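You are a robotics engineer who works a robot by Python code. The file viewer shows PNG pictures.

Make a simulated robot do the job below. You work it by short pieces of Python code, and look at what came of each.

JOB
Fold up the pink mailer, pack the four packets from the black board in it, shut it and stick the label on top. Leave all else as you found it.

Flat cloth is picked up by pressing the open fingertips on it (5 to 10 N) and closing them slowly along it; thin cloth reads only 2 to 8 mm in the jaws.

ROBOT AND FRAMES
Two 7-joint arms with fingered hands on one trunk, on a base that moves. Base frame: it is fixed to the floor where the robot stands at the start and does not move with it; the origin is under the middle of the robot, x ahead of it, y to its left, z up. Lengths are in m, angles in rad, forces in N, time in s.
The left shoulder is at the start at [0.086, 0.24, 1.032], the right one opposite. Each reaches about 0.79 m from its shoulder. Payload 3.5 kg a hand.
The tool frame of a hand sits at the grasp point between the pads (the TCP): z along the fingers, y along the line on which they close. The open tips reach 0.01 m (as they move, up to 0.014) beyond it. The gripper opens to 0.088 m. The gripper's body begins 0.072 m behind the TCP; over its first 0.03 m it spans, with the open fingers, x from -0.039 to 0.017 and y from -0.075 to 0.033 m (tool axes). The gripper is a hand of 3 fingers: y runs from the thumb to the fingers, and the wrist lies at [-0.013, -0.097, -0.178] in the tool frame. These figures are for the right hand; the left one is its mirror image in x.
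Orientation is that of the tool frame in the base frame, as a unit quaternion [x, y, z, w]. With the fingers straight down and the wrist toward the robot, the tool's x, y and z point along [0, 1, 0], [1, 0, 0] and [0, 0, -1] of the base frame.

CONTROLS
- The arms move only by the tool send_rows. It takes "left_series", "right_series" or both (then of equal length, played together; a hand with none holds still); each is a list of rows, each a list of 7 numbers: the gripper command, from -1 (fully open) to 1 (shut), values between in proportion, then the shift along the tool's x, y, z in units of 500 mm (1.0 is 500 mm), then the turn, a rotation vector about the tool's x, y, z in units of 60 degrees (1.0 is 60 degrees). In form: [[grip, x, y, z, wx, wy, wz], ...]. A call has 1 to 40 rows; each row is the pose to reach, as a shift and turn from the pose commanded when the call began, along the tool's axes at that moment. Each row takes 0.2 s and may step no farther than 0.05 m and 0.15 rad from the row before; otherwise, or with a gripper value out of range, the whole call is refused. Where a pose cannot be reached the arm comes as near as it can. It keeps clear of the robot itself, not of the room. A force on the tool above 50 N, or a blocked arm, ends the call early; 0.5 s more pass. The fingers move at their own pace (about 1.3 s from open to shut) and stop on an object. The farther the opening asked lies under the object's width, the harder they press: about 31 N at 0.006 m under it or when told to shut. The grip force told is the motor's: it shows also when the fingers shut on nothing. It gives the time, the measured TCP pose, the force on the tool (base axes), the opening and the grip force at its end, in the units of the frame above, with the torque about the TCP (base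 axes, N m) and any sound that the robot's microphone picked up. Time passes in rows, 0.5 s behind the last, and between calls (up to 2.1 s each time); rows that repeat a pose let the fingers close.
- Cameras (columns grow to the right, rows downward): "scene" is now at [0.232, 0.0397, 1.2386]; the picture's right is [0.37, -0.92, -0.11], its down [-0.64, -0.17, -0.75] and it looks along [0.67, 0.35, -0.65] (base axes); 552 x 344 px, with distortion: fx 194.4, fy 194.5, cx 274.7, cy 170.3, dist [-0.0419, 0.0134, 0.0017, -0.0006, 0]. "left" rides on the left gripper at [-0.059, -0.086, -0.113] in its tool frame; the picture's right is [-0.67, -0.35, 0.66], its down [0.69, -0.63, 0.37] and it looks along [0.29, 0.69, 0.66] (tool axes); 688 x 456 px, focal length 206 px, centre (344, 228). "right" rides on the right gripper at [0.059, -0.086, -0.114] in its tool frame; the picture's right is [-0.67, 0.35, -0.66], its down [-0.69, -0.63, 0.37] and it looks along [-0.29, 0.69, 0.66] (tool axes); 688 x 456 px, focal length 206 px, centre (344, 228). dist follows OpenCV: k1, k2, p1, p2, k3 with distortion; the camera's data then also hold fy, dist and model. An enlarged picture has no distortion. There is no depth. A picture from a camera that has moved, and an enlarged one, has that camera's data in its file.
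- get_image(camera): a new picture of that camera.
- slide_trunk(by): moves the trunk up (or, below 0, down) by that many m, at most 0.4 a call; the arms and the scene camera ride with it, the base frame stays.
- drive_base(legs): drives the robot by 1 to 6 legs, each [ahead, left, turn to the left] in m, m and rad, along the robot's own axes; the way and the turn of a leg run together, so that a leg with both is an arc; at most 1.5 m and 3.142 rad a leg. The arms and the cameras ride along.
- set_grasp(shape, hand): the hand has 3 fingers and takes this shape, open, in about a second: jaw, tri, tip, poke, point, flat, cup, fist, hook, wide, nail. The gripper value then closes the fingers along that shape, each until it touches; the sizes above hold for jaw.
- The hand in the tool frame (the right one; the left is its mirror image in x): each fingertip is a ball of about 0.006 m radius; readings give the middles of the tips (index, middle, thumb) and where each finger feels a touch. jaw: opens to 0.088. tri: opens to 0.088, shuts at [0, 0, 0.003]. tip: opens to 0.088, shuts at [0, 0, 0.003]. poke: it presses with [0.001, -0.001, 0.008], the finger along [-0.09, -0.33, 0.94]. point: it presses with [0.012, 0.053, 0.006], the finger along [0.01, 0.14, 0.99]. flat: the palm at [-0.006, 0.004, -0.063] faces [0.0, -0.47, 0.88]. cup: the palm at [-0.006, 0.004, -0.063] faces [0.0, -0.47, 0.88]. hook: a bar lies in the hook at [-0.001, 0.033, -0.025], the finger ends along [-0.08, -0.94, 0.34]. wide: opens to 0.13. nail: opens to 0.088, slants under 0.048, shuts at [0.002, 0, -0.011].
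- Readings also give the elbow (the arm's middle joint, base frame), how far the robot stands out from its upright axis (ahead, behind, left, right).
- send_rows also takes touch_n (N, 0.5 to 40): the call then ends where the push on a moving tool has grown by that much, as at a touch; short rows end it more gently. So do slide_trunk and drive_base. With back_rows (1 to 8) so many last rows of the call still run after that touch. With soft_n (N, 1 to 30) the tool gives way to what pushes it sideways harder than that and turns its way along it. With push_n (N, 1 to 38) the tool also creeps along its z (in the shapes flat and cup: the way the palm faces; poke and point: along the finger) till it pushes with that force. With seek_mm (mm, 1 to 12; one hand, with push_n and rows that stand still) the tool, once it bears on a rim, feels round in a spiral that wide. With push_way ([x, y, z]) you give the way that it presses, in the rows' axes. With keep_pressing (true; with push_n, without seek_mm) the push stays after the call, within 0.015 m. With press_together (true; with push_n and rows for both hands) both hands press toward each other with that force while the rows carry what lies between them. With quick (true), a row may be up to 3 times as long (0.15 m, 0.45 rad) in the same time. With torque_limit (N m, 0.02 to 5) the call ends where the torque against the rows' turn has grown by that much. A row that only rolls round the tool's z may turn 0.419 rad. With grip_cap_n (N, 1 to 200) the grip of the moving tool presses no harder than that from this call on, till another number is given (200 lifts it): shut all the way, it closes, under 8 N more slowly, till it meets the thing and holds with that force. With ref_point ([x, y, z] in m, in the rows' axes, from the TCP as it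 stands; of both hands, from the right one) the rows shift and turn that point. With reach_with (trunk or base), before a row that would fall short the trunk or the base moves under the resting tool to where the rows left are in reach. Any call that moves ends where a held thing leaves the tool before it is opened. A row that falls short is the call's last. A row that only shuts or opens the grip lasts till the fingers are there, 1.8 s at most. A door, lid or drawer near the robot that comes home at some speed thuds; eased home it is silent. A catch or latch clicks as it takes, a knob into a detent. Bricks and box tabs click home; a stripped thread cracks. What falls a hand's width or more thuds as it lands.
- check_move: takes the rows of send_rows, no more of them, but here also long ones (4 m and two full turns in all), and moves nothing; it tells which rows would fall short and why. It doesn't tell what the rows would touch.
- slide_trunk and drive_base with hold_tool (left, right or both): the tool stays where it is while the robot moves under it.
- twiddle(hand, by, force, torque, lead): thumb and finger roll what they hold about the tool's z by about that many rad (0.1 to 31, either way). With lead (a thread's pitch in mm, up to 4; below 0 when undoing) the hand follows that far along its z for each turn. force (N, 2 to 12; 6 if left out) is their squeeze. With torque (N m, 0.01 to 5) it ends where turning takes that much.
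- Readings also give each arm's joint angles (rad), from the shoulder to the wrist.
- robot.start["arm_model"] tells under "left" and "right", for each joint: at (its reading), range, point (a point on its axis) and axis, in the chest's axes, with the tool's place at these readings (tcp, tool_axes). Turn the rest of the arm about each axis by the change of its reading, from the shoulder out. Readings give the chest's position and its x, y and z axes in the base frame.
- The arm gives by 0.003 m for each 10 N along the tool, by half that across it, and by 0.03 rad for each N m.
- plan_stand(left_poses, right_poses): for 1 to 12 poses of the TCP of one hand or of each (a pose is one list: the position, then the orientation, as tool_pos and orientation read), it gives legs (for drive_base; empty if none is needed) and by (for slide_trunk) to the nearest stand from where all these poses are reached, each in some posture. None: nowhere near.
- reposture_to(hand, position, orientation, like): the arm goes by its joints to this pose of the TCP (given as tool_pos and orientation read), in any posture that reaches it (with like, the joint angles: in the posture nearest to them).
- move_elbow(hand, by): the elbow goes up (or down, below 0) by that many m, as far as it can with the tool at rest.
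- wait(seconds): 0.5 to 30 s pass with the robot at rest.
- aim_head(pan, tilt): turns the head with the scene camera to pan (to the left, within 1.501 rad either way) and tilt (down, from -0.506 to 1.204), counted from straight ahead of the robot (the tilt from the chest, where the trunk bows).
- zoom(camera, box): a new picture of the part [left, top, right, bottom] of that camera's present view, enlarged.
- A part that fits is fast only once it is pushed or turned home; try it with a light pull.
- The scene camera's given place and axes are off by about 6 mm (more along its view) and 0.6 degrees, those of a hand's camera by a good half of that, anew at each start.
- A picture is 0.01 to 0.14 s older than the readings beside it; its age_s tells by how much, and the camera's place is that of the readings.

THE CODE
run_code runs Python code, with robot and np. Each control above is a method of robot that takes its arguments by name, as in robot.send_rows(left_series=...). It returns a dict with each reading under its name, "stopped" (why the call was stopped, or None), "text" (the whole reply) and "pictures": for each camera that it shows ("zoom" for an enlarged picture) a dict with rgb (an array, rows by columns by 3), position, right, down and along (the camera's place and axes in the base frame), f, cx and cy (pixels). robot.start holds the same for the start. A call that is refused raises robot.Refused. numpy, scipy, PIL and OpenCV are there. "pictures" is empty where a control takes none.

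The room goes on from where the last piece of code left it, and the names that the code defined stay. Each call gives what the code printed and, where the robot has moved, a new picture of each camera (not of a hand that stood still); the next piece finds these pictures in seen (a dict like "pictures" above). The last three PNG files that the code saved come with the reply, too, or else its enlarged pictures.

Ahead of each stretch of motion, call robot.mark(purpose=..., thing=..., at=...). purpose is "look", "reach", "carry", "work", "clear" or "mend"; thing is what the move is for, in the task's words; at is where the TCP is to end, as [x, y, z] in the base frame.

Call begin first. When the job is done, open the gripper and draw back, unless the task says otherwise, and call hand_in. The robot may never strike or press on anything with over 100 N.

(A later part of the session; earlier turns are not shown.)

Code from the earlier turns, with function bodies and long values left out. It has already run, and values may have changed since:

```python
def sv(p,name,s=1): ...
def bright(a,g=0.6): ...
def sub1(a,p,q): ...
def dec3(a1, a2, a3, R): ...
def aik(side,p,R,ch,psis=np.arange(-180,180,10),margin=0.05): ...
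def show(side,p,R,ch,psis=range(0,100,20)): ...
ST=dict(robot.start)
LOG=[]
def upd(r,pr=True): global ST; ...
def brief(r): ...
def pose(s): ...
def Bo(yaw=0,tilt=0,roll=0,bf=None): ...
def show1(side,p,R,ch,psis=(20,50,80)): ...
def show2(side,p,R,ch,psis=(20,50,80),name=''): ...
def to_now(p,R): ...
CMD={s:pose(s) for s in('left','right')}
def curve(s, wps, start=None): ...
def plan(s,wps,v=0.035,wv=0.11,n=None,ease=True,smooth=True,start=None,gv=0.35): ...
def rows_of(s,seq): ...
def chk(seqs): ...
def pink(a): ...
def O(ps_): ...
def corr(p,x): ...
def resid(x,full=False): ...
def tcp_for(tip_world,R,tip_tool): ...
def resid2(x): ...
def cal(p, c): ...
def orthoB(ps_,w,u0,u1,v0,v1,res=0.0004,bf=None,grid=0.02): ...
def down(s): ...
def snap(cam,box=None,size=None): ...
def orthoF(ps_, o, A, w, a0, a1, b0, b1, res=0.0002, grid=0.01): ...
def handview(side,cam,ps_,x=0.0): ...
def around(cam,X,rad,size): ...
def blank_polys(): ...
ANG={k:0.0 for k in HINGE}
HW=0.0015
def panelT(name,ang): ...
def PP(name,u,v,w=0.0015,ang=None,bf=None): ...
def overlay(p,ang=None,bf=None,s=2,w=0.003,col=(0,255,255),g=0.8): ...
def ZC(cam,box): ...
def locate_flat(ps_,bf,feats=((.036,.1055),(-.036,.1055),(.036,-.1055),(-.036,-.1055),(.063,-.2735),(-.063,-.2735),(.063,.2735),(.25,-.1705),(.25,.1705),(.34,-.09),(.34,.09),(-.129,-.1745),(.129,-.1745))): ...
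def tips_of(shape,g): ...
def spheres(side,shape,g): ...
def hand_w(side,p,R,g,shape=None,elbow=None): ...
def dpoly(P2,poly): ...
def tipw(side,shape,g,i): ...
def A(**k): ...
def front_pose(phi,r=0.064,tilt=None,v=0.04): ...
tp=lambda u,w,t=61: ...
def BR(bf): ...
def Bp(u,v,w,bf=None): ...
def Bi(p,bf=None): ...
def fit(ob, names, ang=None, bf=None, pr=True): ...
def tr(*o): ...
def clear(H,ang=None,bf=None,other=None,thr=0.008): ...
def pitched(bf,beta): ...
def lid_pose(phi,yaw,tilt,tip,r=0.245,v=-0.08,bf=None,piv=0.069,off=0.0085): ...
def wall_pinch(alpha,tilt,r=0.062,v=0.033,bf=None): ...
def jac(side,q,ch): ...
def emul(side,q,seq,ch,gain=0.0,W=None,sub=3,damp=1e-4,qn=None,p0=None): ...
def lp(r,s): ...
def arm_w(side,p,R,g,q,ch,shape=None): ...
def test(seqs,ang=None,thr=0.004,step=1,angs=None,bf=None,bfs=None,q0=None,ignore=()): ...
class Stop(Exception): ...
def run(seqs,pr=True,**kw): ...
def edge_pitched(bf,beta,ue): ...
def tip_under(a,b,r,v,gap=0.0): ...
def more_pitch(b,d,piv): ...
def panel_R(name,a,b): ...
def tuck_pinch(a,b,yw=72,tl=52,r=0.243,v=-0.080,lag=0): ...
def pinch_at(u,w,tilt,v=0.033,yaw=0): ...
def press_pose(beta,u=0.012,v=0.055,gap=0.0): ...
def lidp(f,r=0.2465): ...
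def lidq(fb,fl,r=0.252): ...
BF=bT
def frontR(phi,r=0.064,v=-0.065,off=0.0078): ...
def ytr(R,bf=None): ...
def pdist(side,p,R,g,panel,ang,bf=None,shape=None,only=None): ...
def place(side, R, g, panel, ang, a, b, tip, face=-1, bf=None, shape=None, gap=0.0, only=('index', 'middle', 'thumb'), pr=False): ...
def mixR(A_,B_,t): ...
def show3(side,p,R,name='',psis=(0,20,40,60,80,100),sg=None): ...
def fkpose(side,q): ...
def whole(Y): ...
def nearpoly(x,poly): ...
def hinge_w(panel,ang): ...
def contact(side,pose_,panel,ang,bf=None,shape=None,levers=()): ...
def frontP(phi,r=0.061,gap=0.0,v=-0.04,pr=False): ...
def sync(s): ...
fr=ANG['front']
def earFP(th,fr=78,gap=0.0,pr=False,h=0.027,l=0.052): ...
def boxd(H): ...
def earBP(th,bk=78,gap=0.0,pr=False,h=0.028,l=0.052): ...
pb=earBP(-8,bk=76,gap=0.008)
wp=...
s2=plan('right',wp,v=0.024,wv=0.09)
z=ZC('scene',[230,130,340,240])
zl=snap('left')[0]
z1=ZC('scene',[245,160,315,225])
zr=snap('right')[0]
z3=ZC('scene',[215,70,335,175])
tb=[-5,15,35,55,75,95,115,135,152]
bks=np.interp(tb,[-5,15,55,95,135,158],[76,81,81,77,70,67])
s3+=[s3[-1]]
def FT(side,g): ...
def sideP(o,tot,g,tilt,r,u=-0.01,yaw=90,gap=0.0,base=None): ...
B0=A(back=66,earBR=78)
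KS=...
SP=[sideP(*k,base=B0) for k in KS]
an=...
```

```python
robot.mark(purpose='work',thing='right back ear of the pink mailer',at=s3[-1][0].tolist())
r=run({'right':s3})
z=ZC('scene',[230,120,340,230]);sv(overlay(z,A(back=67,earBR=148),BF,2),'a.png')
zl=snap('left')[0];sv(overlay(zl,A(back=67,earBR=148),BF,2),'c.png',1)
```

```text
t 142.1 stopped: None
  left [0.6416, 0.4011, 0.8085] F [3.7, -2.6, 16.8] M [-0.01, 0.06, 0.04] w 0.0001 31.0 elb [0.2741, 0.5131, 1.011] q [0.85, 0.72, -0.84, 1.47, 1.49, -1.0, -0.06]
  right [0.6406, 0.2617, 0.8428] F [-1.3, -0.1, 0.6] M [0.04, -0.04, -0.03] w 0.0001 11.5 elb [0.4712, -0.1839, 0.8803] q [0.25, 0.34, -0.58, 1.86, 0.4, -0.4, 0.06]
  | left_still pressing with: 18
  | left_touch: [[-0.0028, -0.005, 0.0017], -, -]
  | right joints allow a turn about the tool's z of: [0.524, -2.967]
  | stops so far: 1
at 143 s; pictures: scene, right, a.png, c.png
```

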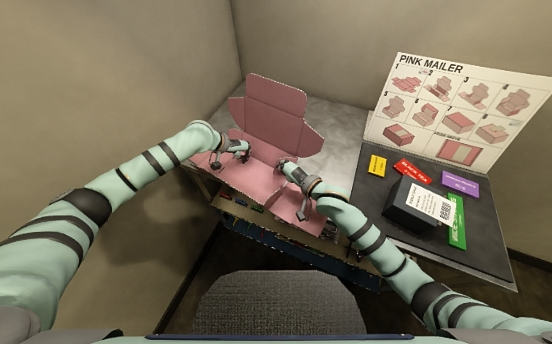

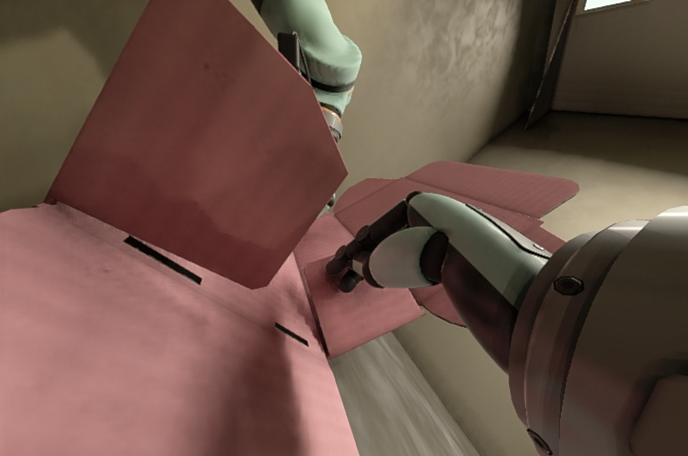

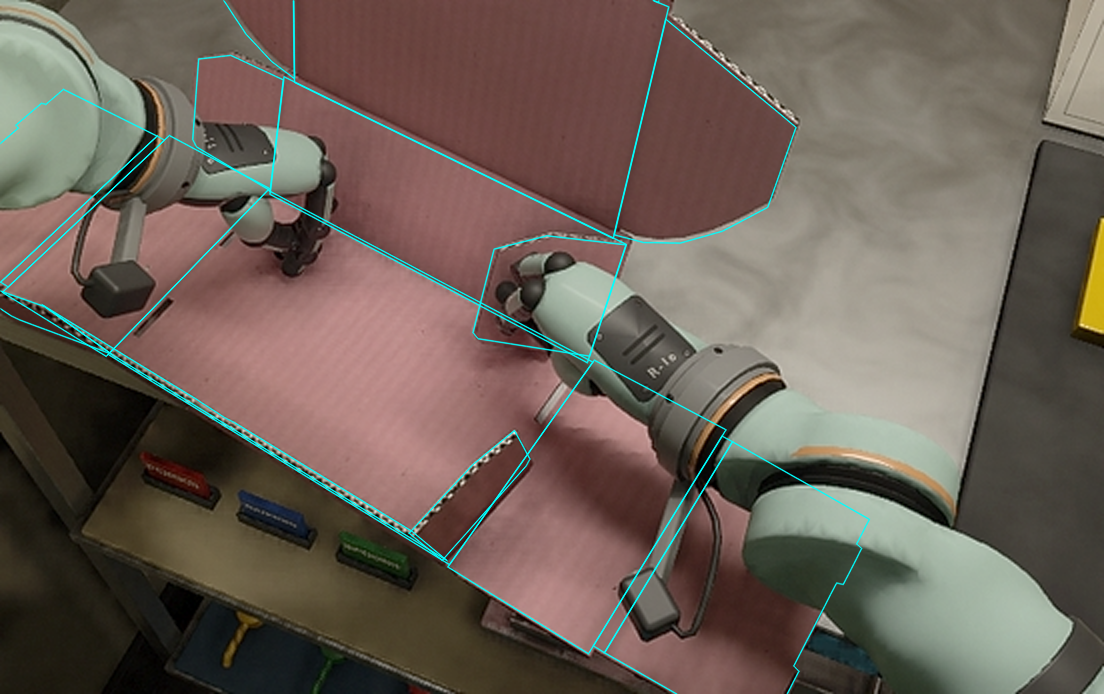

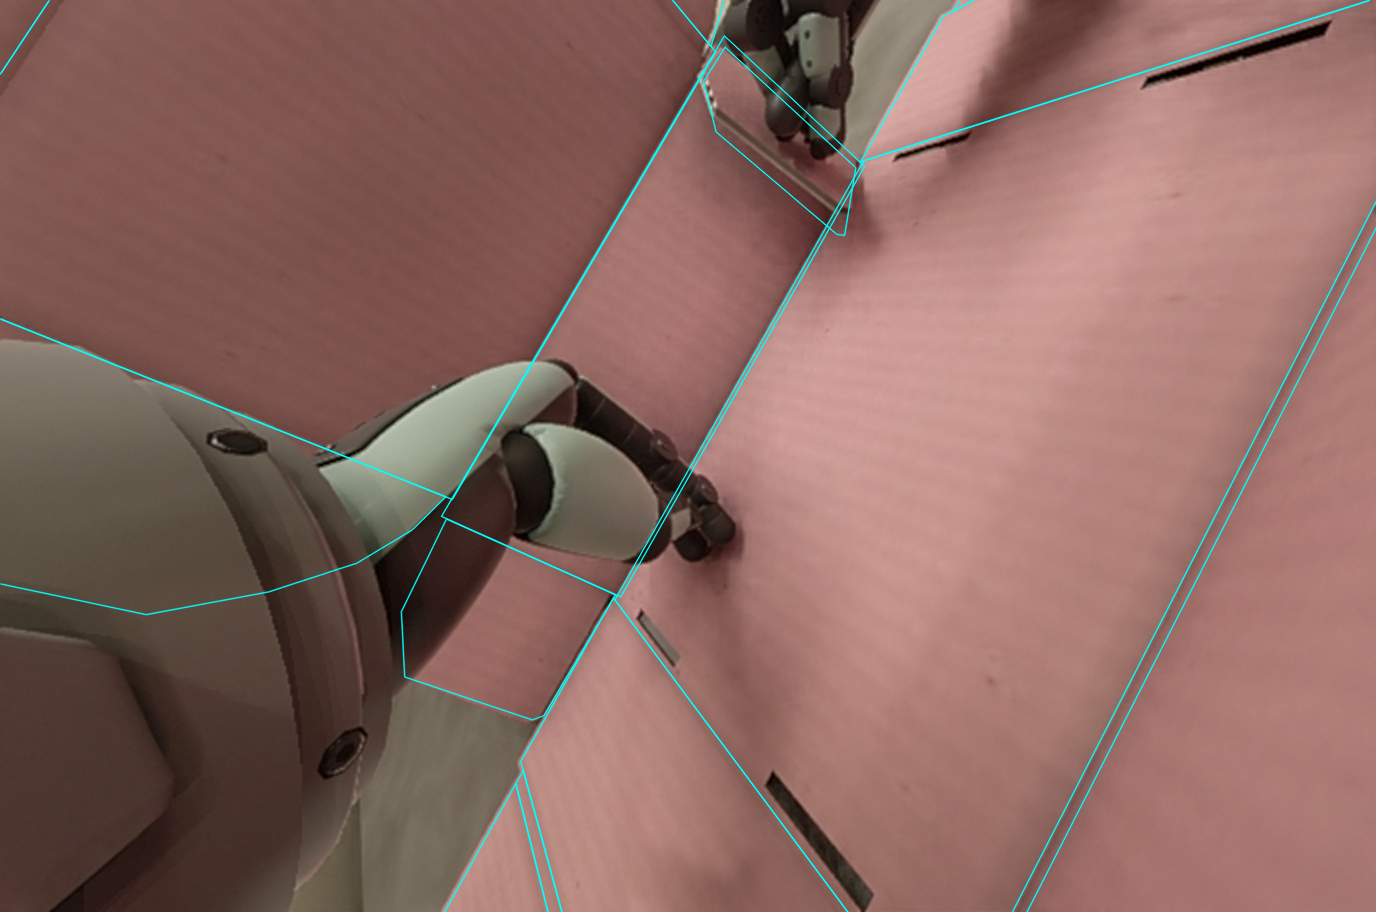

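```python
ANG.update(back=66,earBR=79)
B0=dict(ANG)
KS=[(0,0,0.2,62,0.070,-0.04,80),(8,10,0.2,61,0.069,-0.04,81),(20,10,0.2,59,0.067,-0.036,83),(35,10,0.1,56,0.066,-0.03,85),(50,10,0,52,0.066,-0.024,86),(65,10,-0.1,48,0.065,-0.018,88),(80,10,-0.3,45,0.064,-0.012,89),(91,15,-0.5,42,0.063,-0.008,90),(95,35,-0.8,40,0.062,-0.005,90),(96,55,-0.9,36,0.06,-0.003,90),(95,72,-0.85,32,0.058,0,90),(92,90,-0.7,28,0.056,0,90)]
SP=[sideP(*k,base=B0) for k in KS]
pre,_=sideP(*KS[0],base=B0,gap=0.005);print(Bi(pre[0]).round(3),contact('right',SP[0][0],'inR',SP[0][1],levers=['outR','inR']))
wp=[earBP(118,bk=67,gap=0.001),earBP(82,bk=67,gap=0.005),(Bp(0.0,-0.19,0.047),Bo(74,40,0),0.9),(Bp(-0.04,-0.27,0.04),Bo(76,50,0),0.6),(Bp(-0.05,-0.308,0.0),Bo(78,58,0),0.3),(Bp(-0.046,-0.298,-0.04),Bo(80,62,0),0.2),pre]
s4=plan('right',wp,v=0.028,wv=0.09)
Q4=test({'right':s4},thr=0.012,ignore=('earBR',))
s5=[s for s,a in SP]
Q5=test({'right':s5},angs=[a for s,a in SP],q0={'right':Q4['right'][-1]},thr=0.01,ignore=('index1-inR','index2-inR','middle1-inR','middle2-inR'))
print(Q5['right'].round(2));chk({'right':s4});
```

```text
[-0.044 -0.28  -0.055] index2[1] at [-0.047 -0.276] N [0.54 0.54 0.65] levers [0.107, 0.052]
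near: {'r:index2-inR': (5, 13), 'r:middle2-inR': (5, 13), 'r:index1-inR': (5, 13), 'r:middle1-inR': (5, 13)}
  right n 14 end q [-0.14  0.74 -0.8   1.67  0.03  0.89 -0.16] elbow [ 0.42 -0.34  0.93] limit margin 0.26 j 4 max dq 0.27 elb zmin 0.88
near: {'r:thumb2-earFR': (7, 11), 'r:forearm-dispenser': (10, 11), 'r:thumb2-outR': (8, 11)}
  right n 12 end q [ 0.61  0.66 -0.86  2.02  0.76 -0.73  0.44] elbow [ 0.59 -0.2   0.95] limit margin 0.19 j 4 max dq 0.29 elb zmin 0.93
[[-0.14  0.75 -0.79  1.7   0.04  0.87 -0.16]
 [-0.19  0.84 -0.74  1.9   0.12  0.71 -0.11]
 [-0.17  0.91 -0.71  2.05  0.2   0.55 -0.04]
 [-0.12  0.95 -0.67  2.19  0.31  0.32  0.05]
 [-0.02  0.94 -0.64  2.3   0.43  0.03  0.15]
 [ 0.14  0.91 -0.66  2.32  0.54 -0.2   0.26]
 [ 0.29  0.85 -0.69  2.29  0.61 -0.37  0.33]
 [ 0.42  0.79 -0.74  2.22  0.66 -0.47  0.37]
 [ 0.48  0.71 -0.78  2.13  0.66 -0.52  0.37]
 [ 0.53  0.67 -0.81  2.07  0.69 -0.59  0.39]
 [ 0.58  0.66 -0.84  2.04  0.73 -0.65  0.41]
 [ 0.61  0.66 -0.86  2.02  0.76 -0.73  0.44]]
check: 14 every row is in reach
right fingertips at the last pose, as now bent (base frame): [[0.53, 0.07, 0.743], [0.541, 0.06, 0.74], [0.536, 0.068, 0.759]]
at 145 s; pictures: scene
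```

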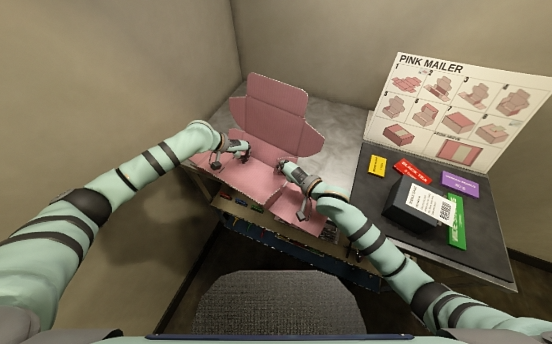

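```python
robot.mark(purpose='reach',thing='right side flap of the pink mailer',at=pre[0].tolist())
s4=plan('right',wp,v=0.025,wv=0.08)
r=run({'right':s4})
z=ZC('scene',[230,120,360,250]);sv(overlay(z,ANG,BF,2),'a.png')
zl=snap('left')[0];sv(overlay(zl,ANG,BF,2),'c.png',1)
print(np.array(ST['right_fingertips']))
```

```text
t 149.2 stopped: None
  left [0.6417, 0.4009, 0.8083] F [3.3, -2.1, 16.8] M [-0.03, 0.15, 0.02] w 0.0001 31.2 elb [0.2741, 0.5131, 1.011] q [0.86, 0.72, -0.84, 1.47, 1.49, -1.0, -0.06]
  right [0.5348, 0.0671, 0.7442] F [0.5, -0.2, 0.3] M [0.01, -0.04, 0.0] w 0.0132 0.1 elb [0.4162, -0.3352, 0.9305] q [-0.14, 0.74, -0.8, 1.66, 0.03, 0.92, -0.18]
  | left_still pressing with: 18
  | left_touch: [[-0.0032, -0.0065, 0.0021], -, -]
  | right joints allow a turn about the tool's z of: [1.396, -2.094]
  | stops so far: 1
[[ 0.005 -0.002 -0.004]
 [-0.009  0.001 -0.006]
 [-0.001  0.009 -0.006]]
at 150 s; pictures: scene, right, a.png, c.png
```

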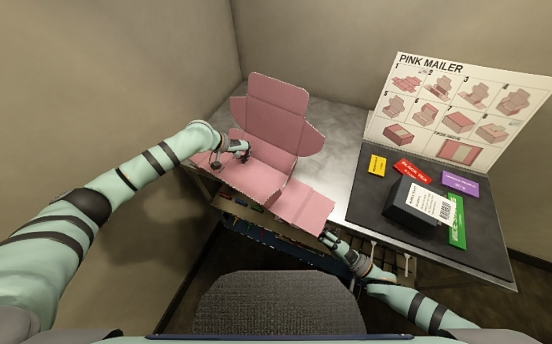

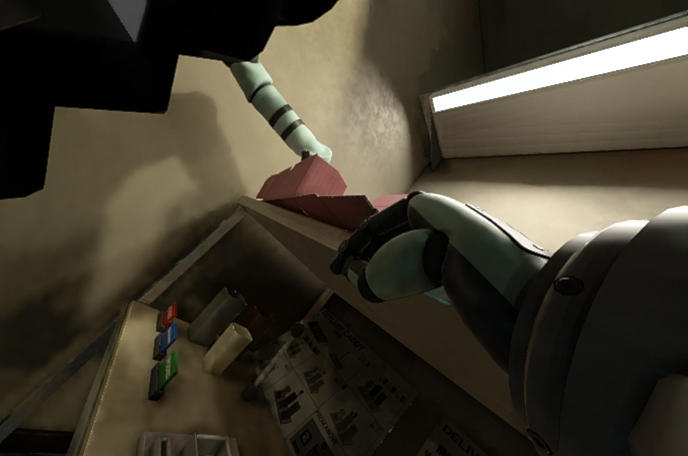

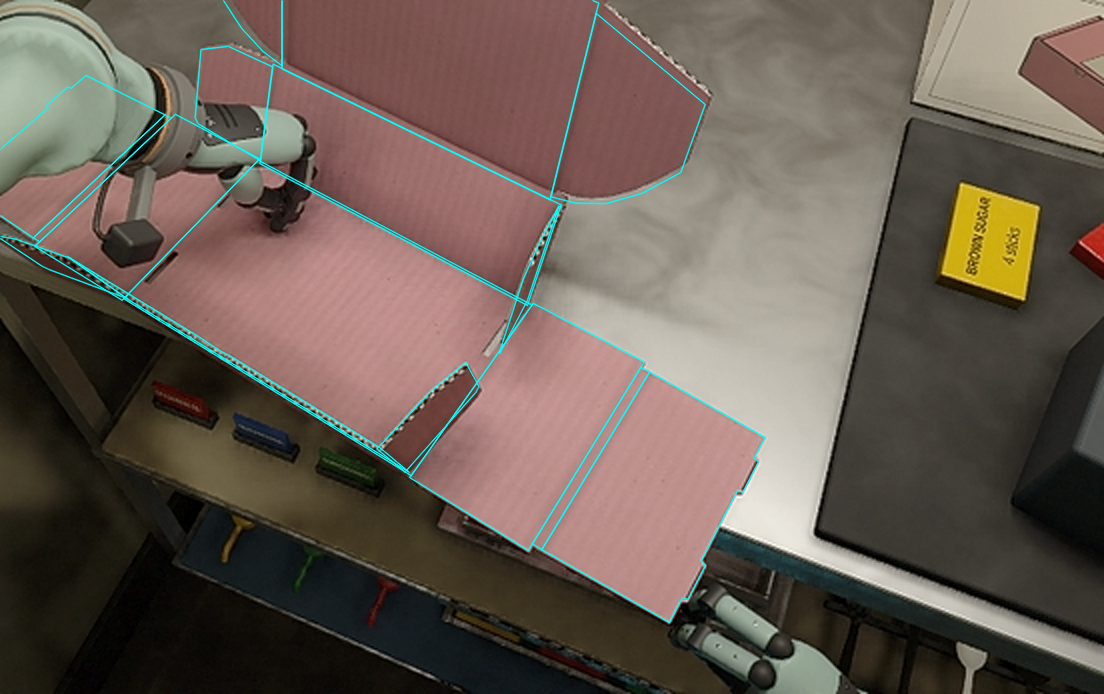

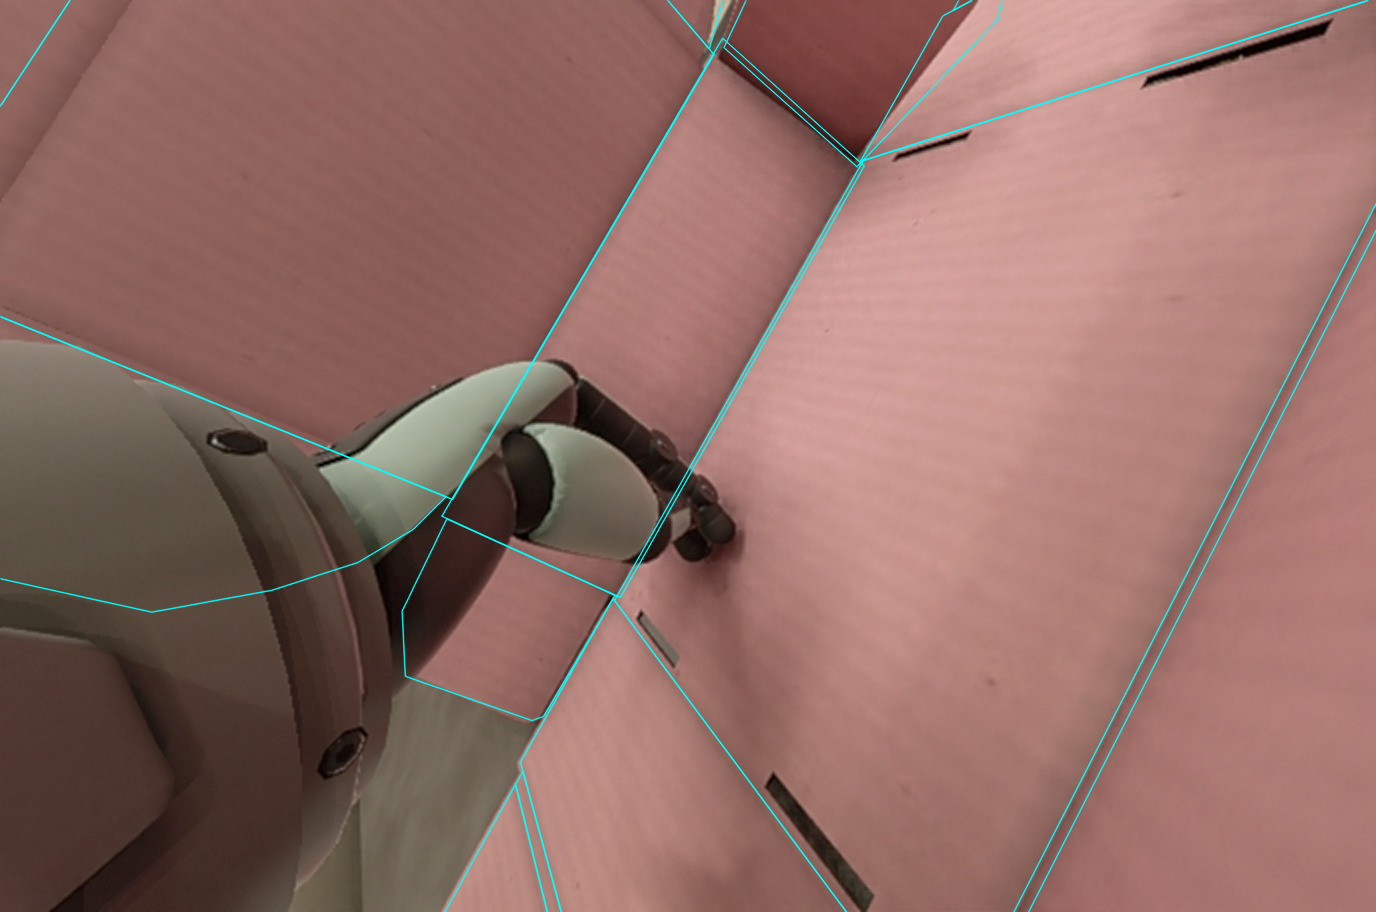

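```python
print(r['text'])
zr=ZC('right',[310,200,450,330]);sv(bright(zr['rgb'],0.45),'a.png',1.5)
z=ZC('scene',[305,215,365,270]);sv(bright(z['rgb'],0.6),'b.png',2)
for x in LOG[-14:]: print(round(x['time'],1),x['right_opening'] if 'right_opening' in x else [k for k in x if 'right' in k],x.get('right_fingertips'),x.get('left_fingertips'))
```

```text
time: 149.2
left_tool_pos: [0.6417, 0.4009, 0.8083]
left_orientation: [0.861, 0.508, 0.011, 0.024]
left_force: [3.3, -2.1, 16.8]
left_still pressing with: 18
left_moment: [-0.03, 0.15, 0.02]
left_grip_width: 0.0001
left_gripper_force: 31.2
left_shape: jaw
left_fingertips: [[-0.0044, -0.0064, -0.0025], [0.0093, -0.0052, -0.0019], [0.0016, 0.0094, -0.0031]]
left_touch: [[-0.0032, -0.0065, 0.0021], -, -]
left_joint angles: [0.855, 0.716, -0.841, 1.47, 1.492, -1.0, -0.061]
left_elbow: [0.2741, 0.5131, 1.011]
right_tool_pos: [0.5348, 0.0671, 0.7442]
right_orientation: [0.11, 0.849, 0.512, 0.067]
right_force: [0.5, -0.2, 0.3]
right_moment: [0.01, -0.04, 0.0]
right_grip_width: 0.0132
right_gripper_force: 0.1
right_shape: jaw
right_fingertips: [[0.0049, -0.0018, -0.0035], [-0.0091, 0.001, -0.0065], [-0.0005, 0.0091, -0.006]]
right_joint angles: [-0.136, 0.74, -0.803, 1.655, 0.028, 0.915, -0.175]
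right_elbow: [0.4162, -0.3352, 0.9305]
right joints allow a turn about the tool's z of: [1.396, -2.094]
trunk travel left (down, up): [-0.245, 0.21]
robot x, y, heading: [0.2164, 0.0451, 0.487]
stands out: [0.576, 0.25, 0.462, 0.507]
chest position: [0.2243, 0.046, 1.1664]
chest axes: [[0.8749, 0.4697, -0.1182], [-0.4729, 0.8811, 0.0012], [0.1047, 0.0548, 0.993]]
head pan, tilt: [0.0, 0.85]
stops so far: 1
103.9 ['right_tool_pos', 'right_orientation', 'right_force', 'right_mean force', 'right_moment', 'right_grip_width', 'right_gripper_force', 'right_shape', 'right_fingertips', 'right_touch', 'right_joint angles', 'right_elbow', "right joints allow a turn about the tool's z of"] [[0.0049, 0.0037, 0.0027], [-0.0091, 0.0062, 0.0021], [-0.0001, -0.0104, 0.003]] [[-0.0052, -0.0044, 0.0004], [0.0092, -0.0049, -0.0029], [0.0016, 0.0094, -0.0031]]
108.0 ['right_tool_pos', 'right_orientation', 'right_force', 'right_mean force', 'right_moment', 'right_grip_width', 'right_gripper_force', 'right_shape', 'right_fingertips', 'right_touch', 'right_joint angles', 'right_elbow', "right joints allow a turn about the tool's z of"] [[0.0036, 0.003, 0.0037], [-0.0082, 0.0033, 0.0012], [-0.0009, -0.0093, 0.0039]] [[-0.0052, -0.0044, 0.0004], [0.0092, -0.0049, -0.0029], [0.0016, 0.0094, -0.0031]]
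110.1 ['right_tool_pos', 'right_orientation', 'right_force', 'right_mean force', 'right_moment', 'right_grip_width', 'right_gripper_force', 'right_shape', 'right_fingertips', 'right_joint angles', 'right_elbow', "right joints allow a turn about the tool's z of"] [[0.0044, 0.0485, 0.0021], [-0.0087, 0.05, 0.0037], [0.0003, -0.0508, 0.0007]] [[-0.0052, -0.0044, 0.0004], [0.0092, -0.0049, -0.0029], [0.0016, 0.0094, -0.0031]]
114.3 ['right_tool_pos', 'right_orientation', 'right_force', 'right_moment', 'right_grip_width', 'right_gripper_force', 'right_shape', 'right_fingertips', 'right_joint angles', 'right_elbow', "right joints allow a turn about the tool's z of"] [[0.0037, -0.0059, -0.0006], [-0.0109, 0.0024, 0.0024], [-0.0021, 0.0051, -0.0012]] [[-0.0052, -0.0044, 0.0004], [0.0093, -0.0052, -0.0019], [0.0016, 0.0094, -0.0031]]
115.2 ['right_tool_pos', 'right_orientation', 'right_force', 'right_mean force', 'right_moment', 'right_grip_width', 'right_gripper_force', 'right_shape', 'right_fingertips', 'right_joint angles', 'right_elbow'] [[0.0037, -0.0059, -0.0006], [-0.0109, 0.0024, 0.0024], [-0.0021, 0.0051, -0.0012]] [[-0.0042, -0.0068, -0.0018], [0.0093, -0.0052, -0.0019], [0.0016, 0.0094, -0.0031]]
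117.7 ['right_tool_pos', 'right_orientation', 'right_force', 'right_moment', 'right_grip_width', 'right_gripper_force', 'right_shape', 'right_fingertips', 'right_touch', 'right_joint angles', 'right_elbow', "right joints allow a turn about the tool's z of"] [[0.004, -0.006, 0.0002], [-0.0101, 0.0002, 0.0009], [-0.0018, 0.0109, -0.0044]] [[-0.0042, -0.0068, -0.0018], [0.0093, -0.0052, -0.0019], [0.0016, 0.0094, -0.0031]]
119.1 ['right_tool_pos', 'right_orientation', 'right_force', 'right_moment', 'right_grip_width', 'right_gripper_force', 'right_shape', 'right_fingertips', 'right_joint angles', 'right_elbow', "right joints allow a turn about the tool's z of", 'stopped in row 4 (right hand)'] [[0.004, -0.006, 0.0002], [-0.009, -0.0038, -0.0016], [-0.0018, 0.0109, -0.0044]] [[-0.0042, -0.0068, -0.0018], [0.0093, -0.0052, -0.0019], [0.0016, 0.0094, -0.0031]]
121.6 ['right_tool_pos', 'right_orientation', 'right_force', 'right_mean force', 'right_moment', 'right_grip_width', 'right_gripper_force', 'right_shape', 'right_fingertips', 'right_touch', 'right_joint angles', 'right_elbow', "right joints allow a turn about the tool's z of"] [[0.0047, -0.007, -0.001], [-0.0083, -0.0035, -0.0031], [-0.0018, 0.0109, -0.0044]] [[-0.0042, -0.0068, -0.0018], [0.0093, -0.0052, -0.0019], [0.0016, 0.0094, -0.0031]]
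124.6 ['right_tool_pos', 'right_orientation', 'right_force', 'right_mean force', 'right_moment', 'right_grip_width', 'right_gripper_force', 'right_shape', 'right_fingertips', 'right_touch', 'right_joint angles', 'right_elbow', "right joints allow a turn about the tool's z of"] [[0.0047, -0.007, -0.001], [-0.0083, -0.0046, -0.0054], [0.0003, 0.0121, -0.005]] [[-0.004, -0.0057, -0.001], [0.0093, -0.0052, -0.0019], [0.0016, 0.0094, -0.0031]]
128.0 ['right_tool_pos', 'right_orientation', 'right_force', 'right_moment', 'right_grip_width', 'right_gripper_force', 'right_shape', 'right_fingertips', 'right_joint angles', 'right_elbow', "right joints allow a turn about the tool's z of"] [[0.0047, -0.007, -0.001], [-0.0088, -0.0053, -0.0016], [-0.0025, 0.0144, -0.0063]] [[-0.0037, -0.0055, -0.001], [0.0093, -0.0052, -0.0019], [0.0016, 0.0094, -0.0031]]
131.1 ['right_tool_pos', 'right_orientation', 'right_force', 'right_moment', 'right_grip_width', 'right_gripper_force', 'right_shape', 'right_fingertips', 'right_joint angles', 'right_elbow', "right joints allow a turn about the tool's z of"] [[0.0044, -0.0024, 0.0028], [-0.0099, -0.0056, -0.0016], [-0.0015, 0.0102, -0.0028]] [[-0.004, -0.0064, -0.0005], [0.0093, -0.0052, -0.0019], [0.0016, 0.0094, -0.0031]]
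136.0 ['right_tool_pos', 'right_orientation', 'right_force', 'right_moment', 'right_grip_width', 'right_gripper_force', 'right_shape', 'right_fingertips', 'right_joint angles', 'right_elbow', "right joints allow a turn about the tool's z of"] [[0.0061, -0.0046, 0.0009], [-0.0077, -0.0074, -0.0023], [-0.0005, 0.0141, -0.0044]] [[-0.004, -0.0064, -0.0005], [0.0093, -0.0052, -0.0019], [0.0016, 0.0094, -0.0031]]
142.1 ['right_tool_pos', 'right_orientation', 'right_force', 'right_moment', 'right_grip_width', 'right_gripper_force', 'right_shape', 'right_fingertips', 'right_joint angles', 'right_elbow', "right joints allow a turn about the tool's z of"] [[0.005, -0.0017, 0.0016], [-0.0082, -0.0064, -0.0023], [-0.0026, 0.0144, -0.0044]] [[-0.004, -0.0064, -0.0005], [0.0093, -0.0052, -0.0019], [0.0016, 0.0094, -0.0031]]
149.2 ['right_tool_pos', 'right_orientation', 'right_force', 'right_moment', 'right_grip_width', 'right_gripper_force', 'right_shape', 'right_fingertips', 'right_joint angles', 'right_elbow', "right joints allow a turn about the tool's z of"] [[0.0049, -0.0018, -0.0035], [-0.0091, 0.001, -0.0065], [-0.0005, 0.0091, -0.006]] [[-0.0044, -0.0064, -0.0025], [0.0093, -0.0052, -0.0019], [0.0016, 0.0094, -0.0031]]
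at 153 s; pictures: a.png, b.png
```

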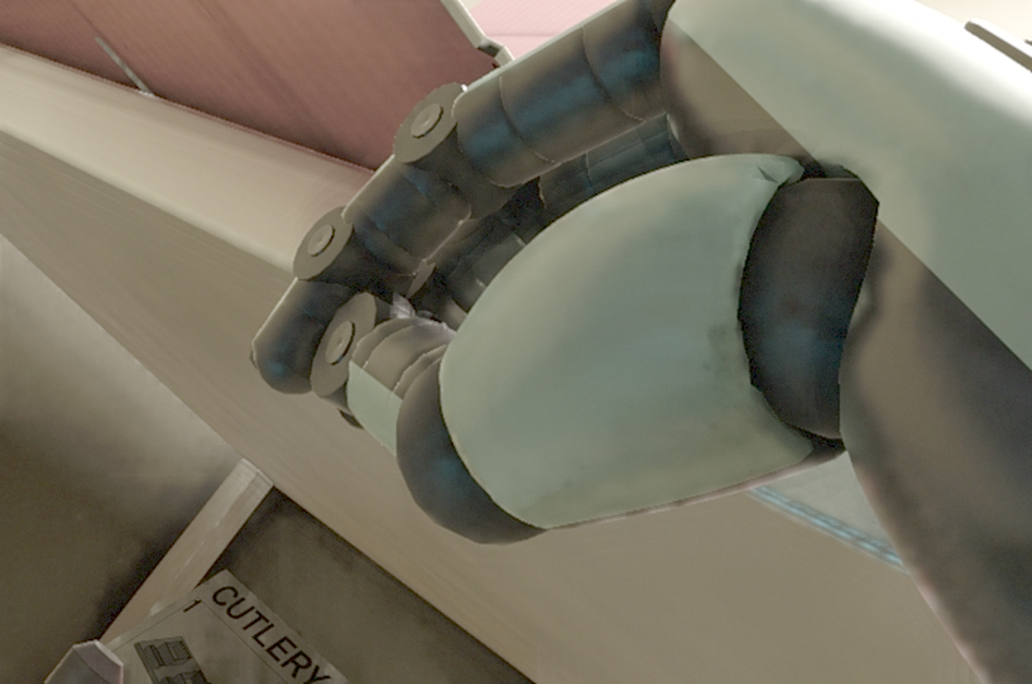

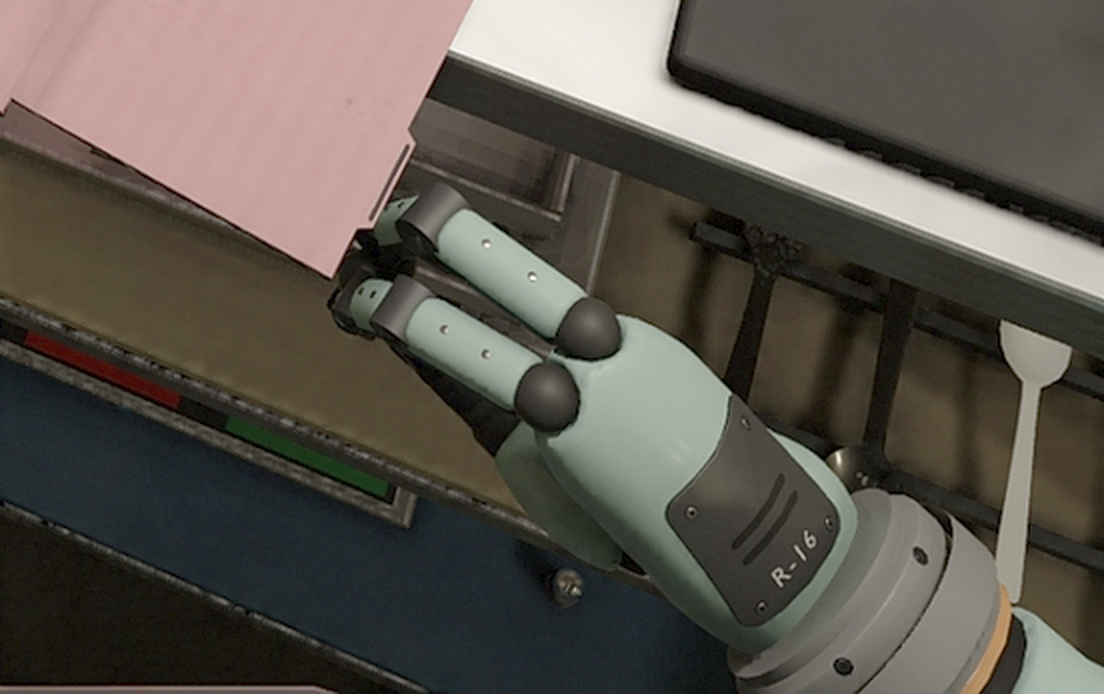

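```python
ps_=snap('scene')[0];pr_=snap('right')[0]
z=ZC('scene',[215,190,400,290]);sv(bright(z['rgb'],0.6),'b.png',2)
sv(bright(pr_['rgb'],0.5),'a.png',2)
```

```text
at 155 s; pictures: b.png, a.png
```

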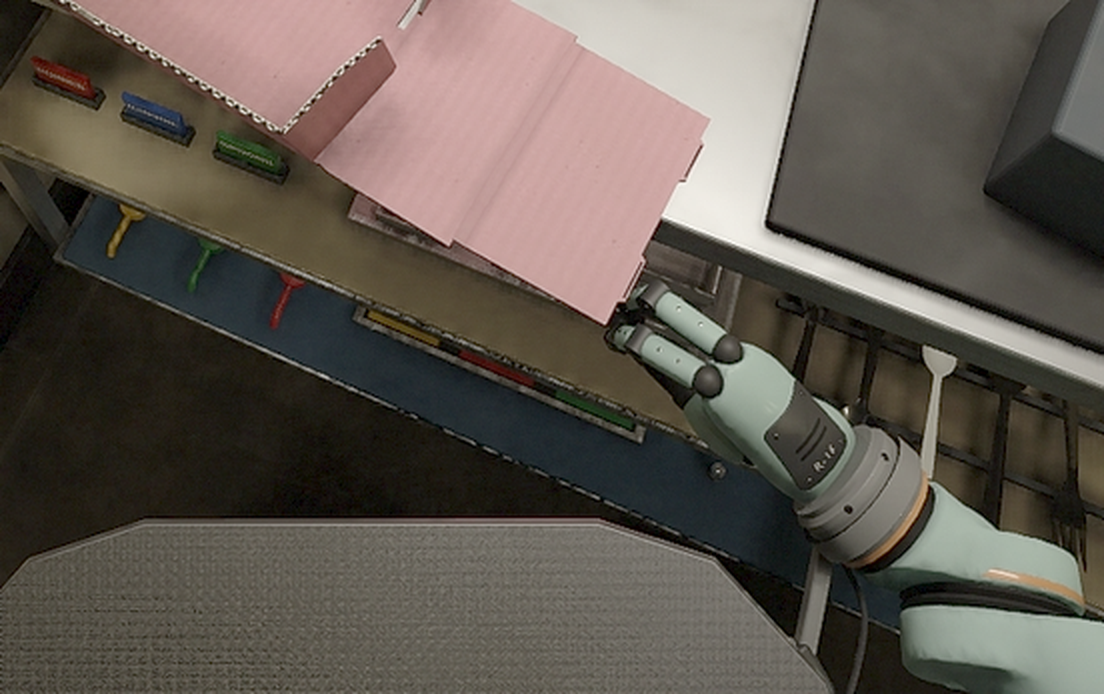

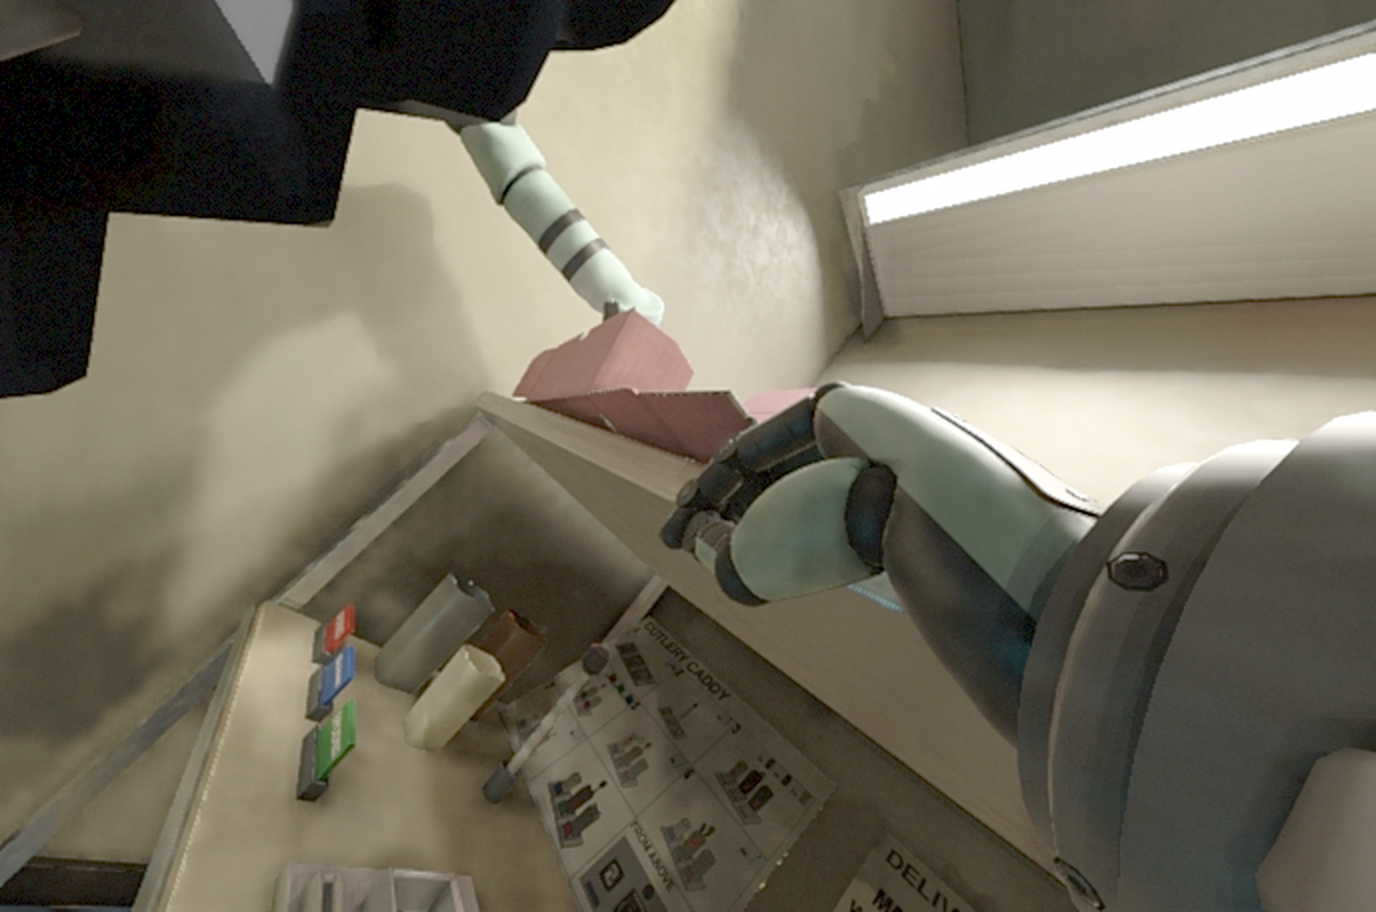

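```python
KS=[(0,0,-1,55,0.068,-0.04,81),(8,10,-1,55,0.068,-0.04,81),(20,10,-1,54,0.067,-0.036,83),(35,10,-1,52,0.066,-0.03,85),(50,10,-1,49,0.066,-0.024,86),(65,10,-1,46,0.065,-0.018,87),(80,10,-1,43,0.064,-0.012,88),(91,15,-1,41,0.063,-0.008,88),(95,35,-1,39,0.062,-0.005,88),(96,55,-1,36,0.06,-0.003,88),(95,72,-0.9,32,0.058,0,88),(92,90,-0.75,28,0.056,0,88)]
SP=[sideP(*k,base=B0) for k in KS]
pre,_=sideP(*KS[0],base=B0,gap=0.008);print(Bi(pre[0]).round(3),Bi(CMD['right'][0]).round(3),contact('right',SP[0][0],'inR',SP[0][1],levers=['outR','inR']))
s=plan('right',[pre],n=4,ease=False);s+=[s[-1]]*2
test({'right':s},thr=0.01)
robot.mark(purpose='mend',thing='right side flap of the pink mailer',at=pre[0].tolist())
r=run({'right':s});print(ST['right_fingertips'])
```

```text
[-0.047 -0.295 -0.064] [-0.044 -0.28  -0.055] middle2[3] at [-0.035 -0.276] N [0.   0.48 0.88] levers [0.144, 0.07]
near: {'r:index1-inR': (6, 0), 'r:index2-inR': (6, 0), 'r:middle1-inR': (6, 0), 'r:middle2-inR': (6, 0)}
  right n 6 end q [-0.16  0.81 -0.8   1.74  0.09  0.75 -0.12] elbow [ 0.42 -0.35  0.94] limit margin 0.77 j 4 max dq 0.04 elb zmin 0.93
t 157.2 stopped: None
  left [0.6417, 0.4009, 0.8083] F [3.4, -0.9, 17.6] M [-0.02, 0.11, -0.02] w 0.0001 31.5 elb [0.2741, 0.5131, 1.011] q [0.86, 0.72, -0.84, 1.47, 1.49, -1.0, -0.06]
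  right [0.531, 0.0527, 0.7351] F [0.6, -0.3, 0.0] M [0.04, 0.01, 0.0] w 0.0823 0.1 elb [0.4198, -0.3513, 0.9431] q [-0.16, 0.81, -0.8, 1.73, 0.08, 0.76, -0.13]
  | left_mean force: [2.82, -1.58, 17.0]
  | left_still pressing with: 18
  | left_touch: [[-0.0031, -0.0063, 0.0018], -, -]
  | right_mean force: [-0.52, -0.02, -0.31]
  | right joints allow a turn about the tool's z of: [1.396, -2.094]
  | stops so far: 1
[[0.0046, 0.048, 0.0032], [-0.0086, 0.0492, 0.0041], [-0.0002, -0.0477, 0.0022]]
at 157 s; pictures: scene, right
```

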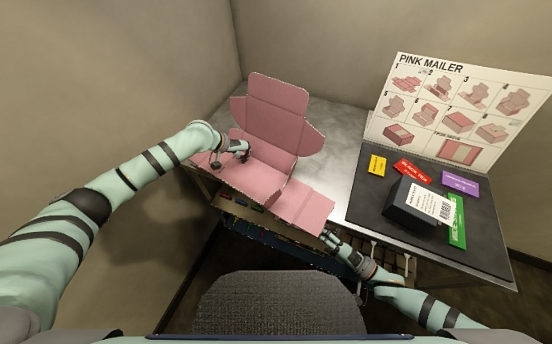

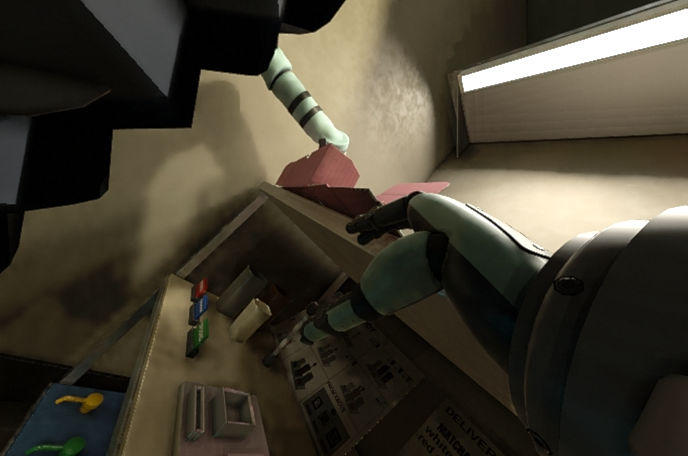

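```python
s5=[s for s,a in SP]
Q5=test({'right':s5},angs=[a for s,a in SP],thr=0.01,ignore=('index1-inR','index2-inR','middle1-inR','middle2-inR'))
for k,(s,an) in zip(KS,SP): print(k[:2],Bi(s[0]).round(3),contact('right',s,'inR',an,levers=['outR','inR']))
s=plan('right',s5[:8],v=0.022,wv=0.08)
robot.mark(purpose='work',thing='right side flap of the pink mailer',at=s5[7][0].tolist())
r=run({'right':s})
an=SP[7][1];an.update(earFR=92,earBR=92)
z=ZC('scene',[220,110,350,240]);sv(overlay(z,an,BF,2),'a.png')
zl=snap('left')[0];sv(overlay(zl,an,BF,2),'c.png',1)
zr=snap('right')[0];sv(overlay(zr,an,BF,2),'b.png',1)
```

```text
near: {'r:thumb2-earFR': (5, 11), 'r:thumb2-outR': (10, 11), 'r:forearm-dispenser': (11, 11)}
  right n 12 end q [ 0.55  0.62 -0.81  2.05  0.73 -0.8   0.46] elbow [ 0.58 -0.2   0.94] limit margin 0.17 j 4 max dq 0.24 elb zmin 0.93
(0, 0) [-0.047 -0.295 -0.054] middle2[3] at [-0.035 -0.276] N [0.   0.48 0.88] levers [0.144, 0.07]
(8, 10) [-0.047 -0.294 -0.014] middle2[4] at [-0.034 -0.276] N [0.   0.37 0.93] levers [0.162, 0.079]
(20, 10) [-0.042 -0.285  0.019] middle2[4] at [-0.03  -0.276] N [0.   0.5  0.87] levers [0.163, 0.079]
(35, 10) [-0.035 -0.265  0.055] middle2[6] at [-0.023 -0.263] N [0.   0.71 0.71] levers [0.15, 0.066]
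(50, 10) [-0.028 -0.24   0.085] middle2[6] at [-0.017 -0.263] N [0.   0.87 0.5 ] levers [0.15, 0.066]
(65, 10) [-0.022 -0.208  0.106] middle2[6] at [-0.011 -0.262] N [0.   0.97 0.26] levers [0.149, 0.065]
(80, 10) [-0.015 -0.172  0.118] middle2[6] at [-0.005 -0.261] N [0. 1. 0.] levers [0.148, 0.064]
(91, 15) [-0.011 -0.139  0.119] middle2[6] at [-0.001 -0.26 ] N [ 0.    0.96 -0.28] levers [0.145, 0.063]
(95, 35) [-0.008 -0.109  0.109] middle2[6] at [ 0.002 -0.259] N [ 0.    0.77 -0.64] levers [0.133, 0.062]
(96, 55) [-0.006 -0.093  0.094] middle2[6] at [ 0.004 -0.257] N [ 0.    0.48 -0.87] levers [0.111, 0.06]
(95, 72) [-0.003 -0.088  0.082] middle2[6] at [ 0.007 -0.255] N [ 0.    0.22 -0.97] levers [0.088, 0.058]
(92, 90) [-0.003 -0.089  0.072] middle2[6] at [ 0.007 -0.253] N [ 0.   -0.03 -1.  ] levers [0.061, 0.056]
t 160.5 stopped: None
  left [0.6417, 0.401, 0.8083] F [3.4, -1.7, 15.6] M [0.04, 0.15, 0.05] w 0.0001 30.8 elb [0.2722, 0.5145, 1.0105] q [0.86, 0.72, -0.84, 1.47, 1.49, -1.0, -0.06]
  right [0.5781, 0.2041, 0.9194] F [0.6, -0.9, -0.7] M [0.04, 0.02, 0.01] w 0.0808 0.1 elb [0.548, -0.2676, 0.9509] q [0.35, 0.78, -0.7, 2.26, 0.63, -0.51, 0.38]
  | left_still pressing with: 18
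  | left_touch: [[-0.0031, -0.0061, 0.0019], -, -]
  | right_touch: [-, [-0.0057, 0.0519, 0.0101], -]
  | right joints allow a turn about the tool's z of: [1.047, -3.142]
  | stops so far: 1
at 162 s; pictures: scene, right, a.png, c.png, b.png
```

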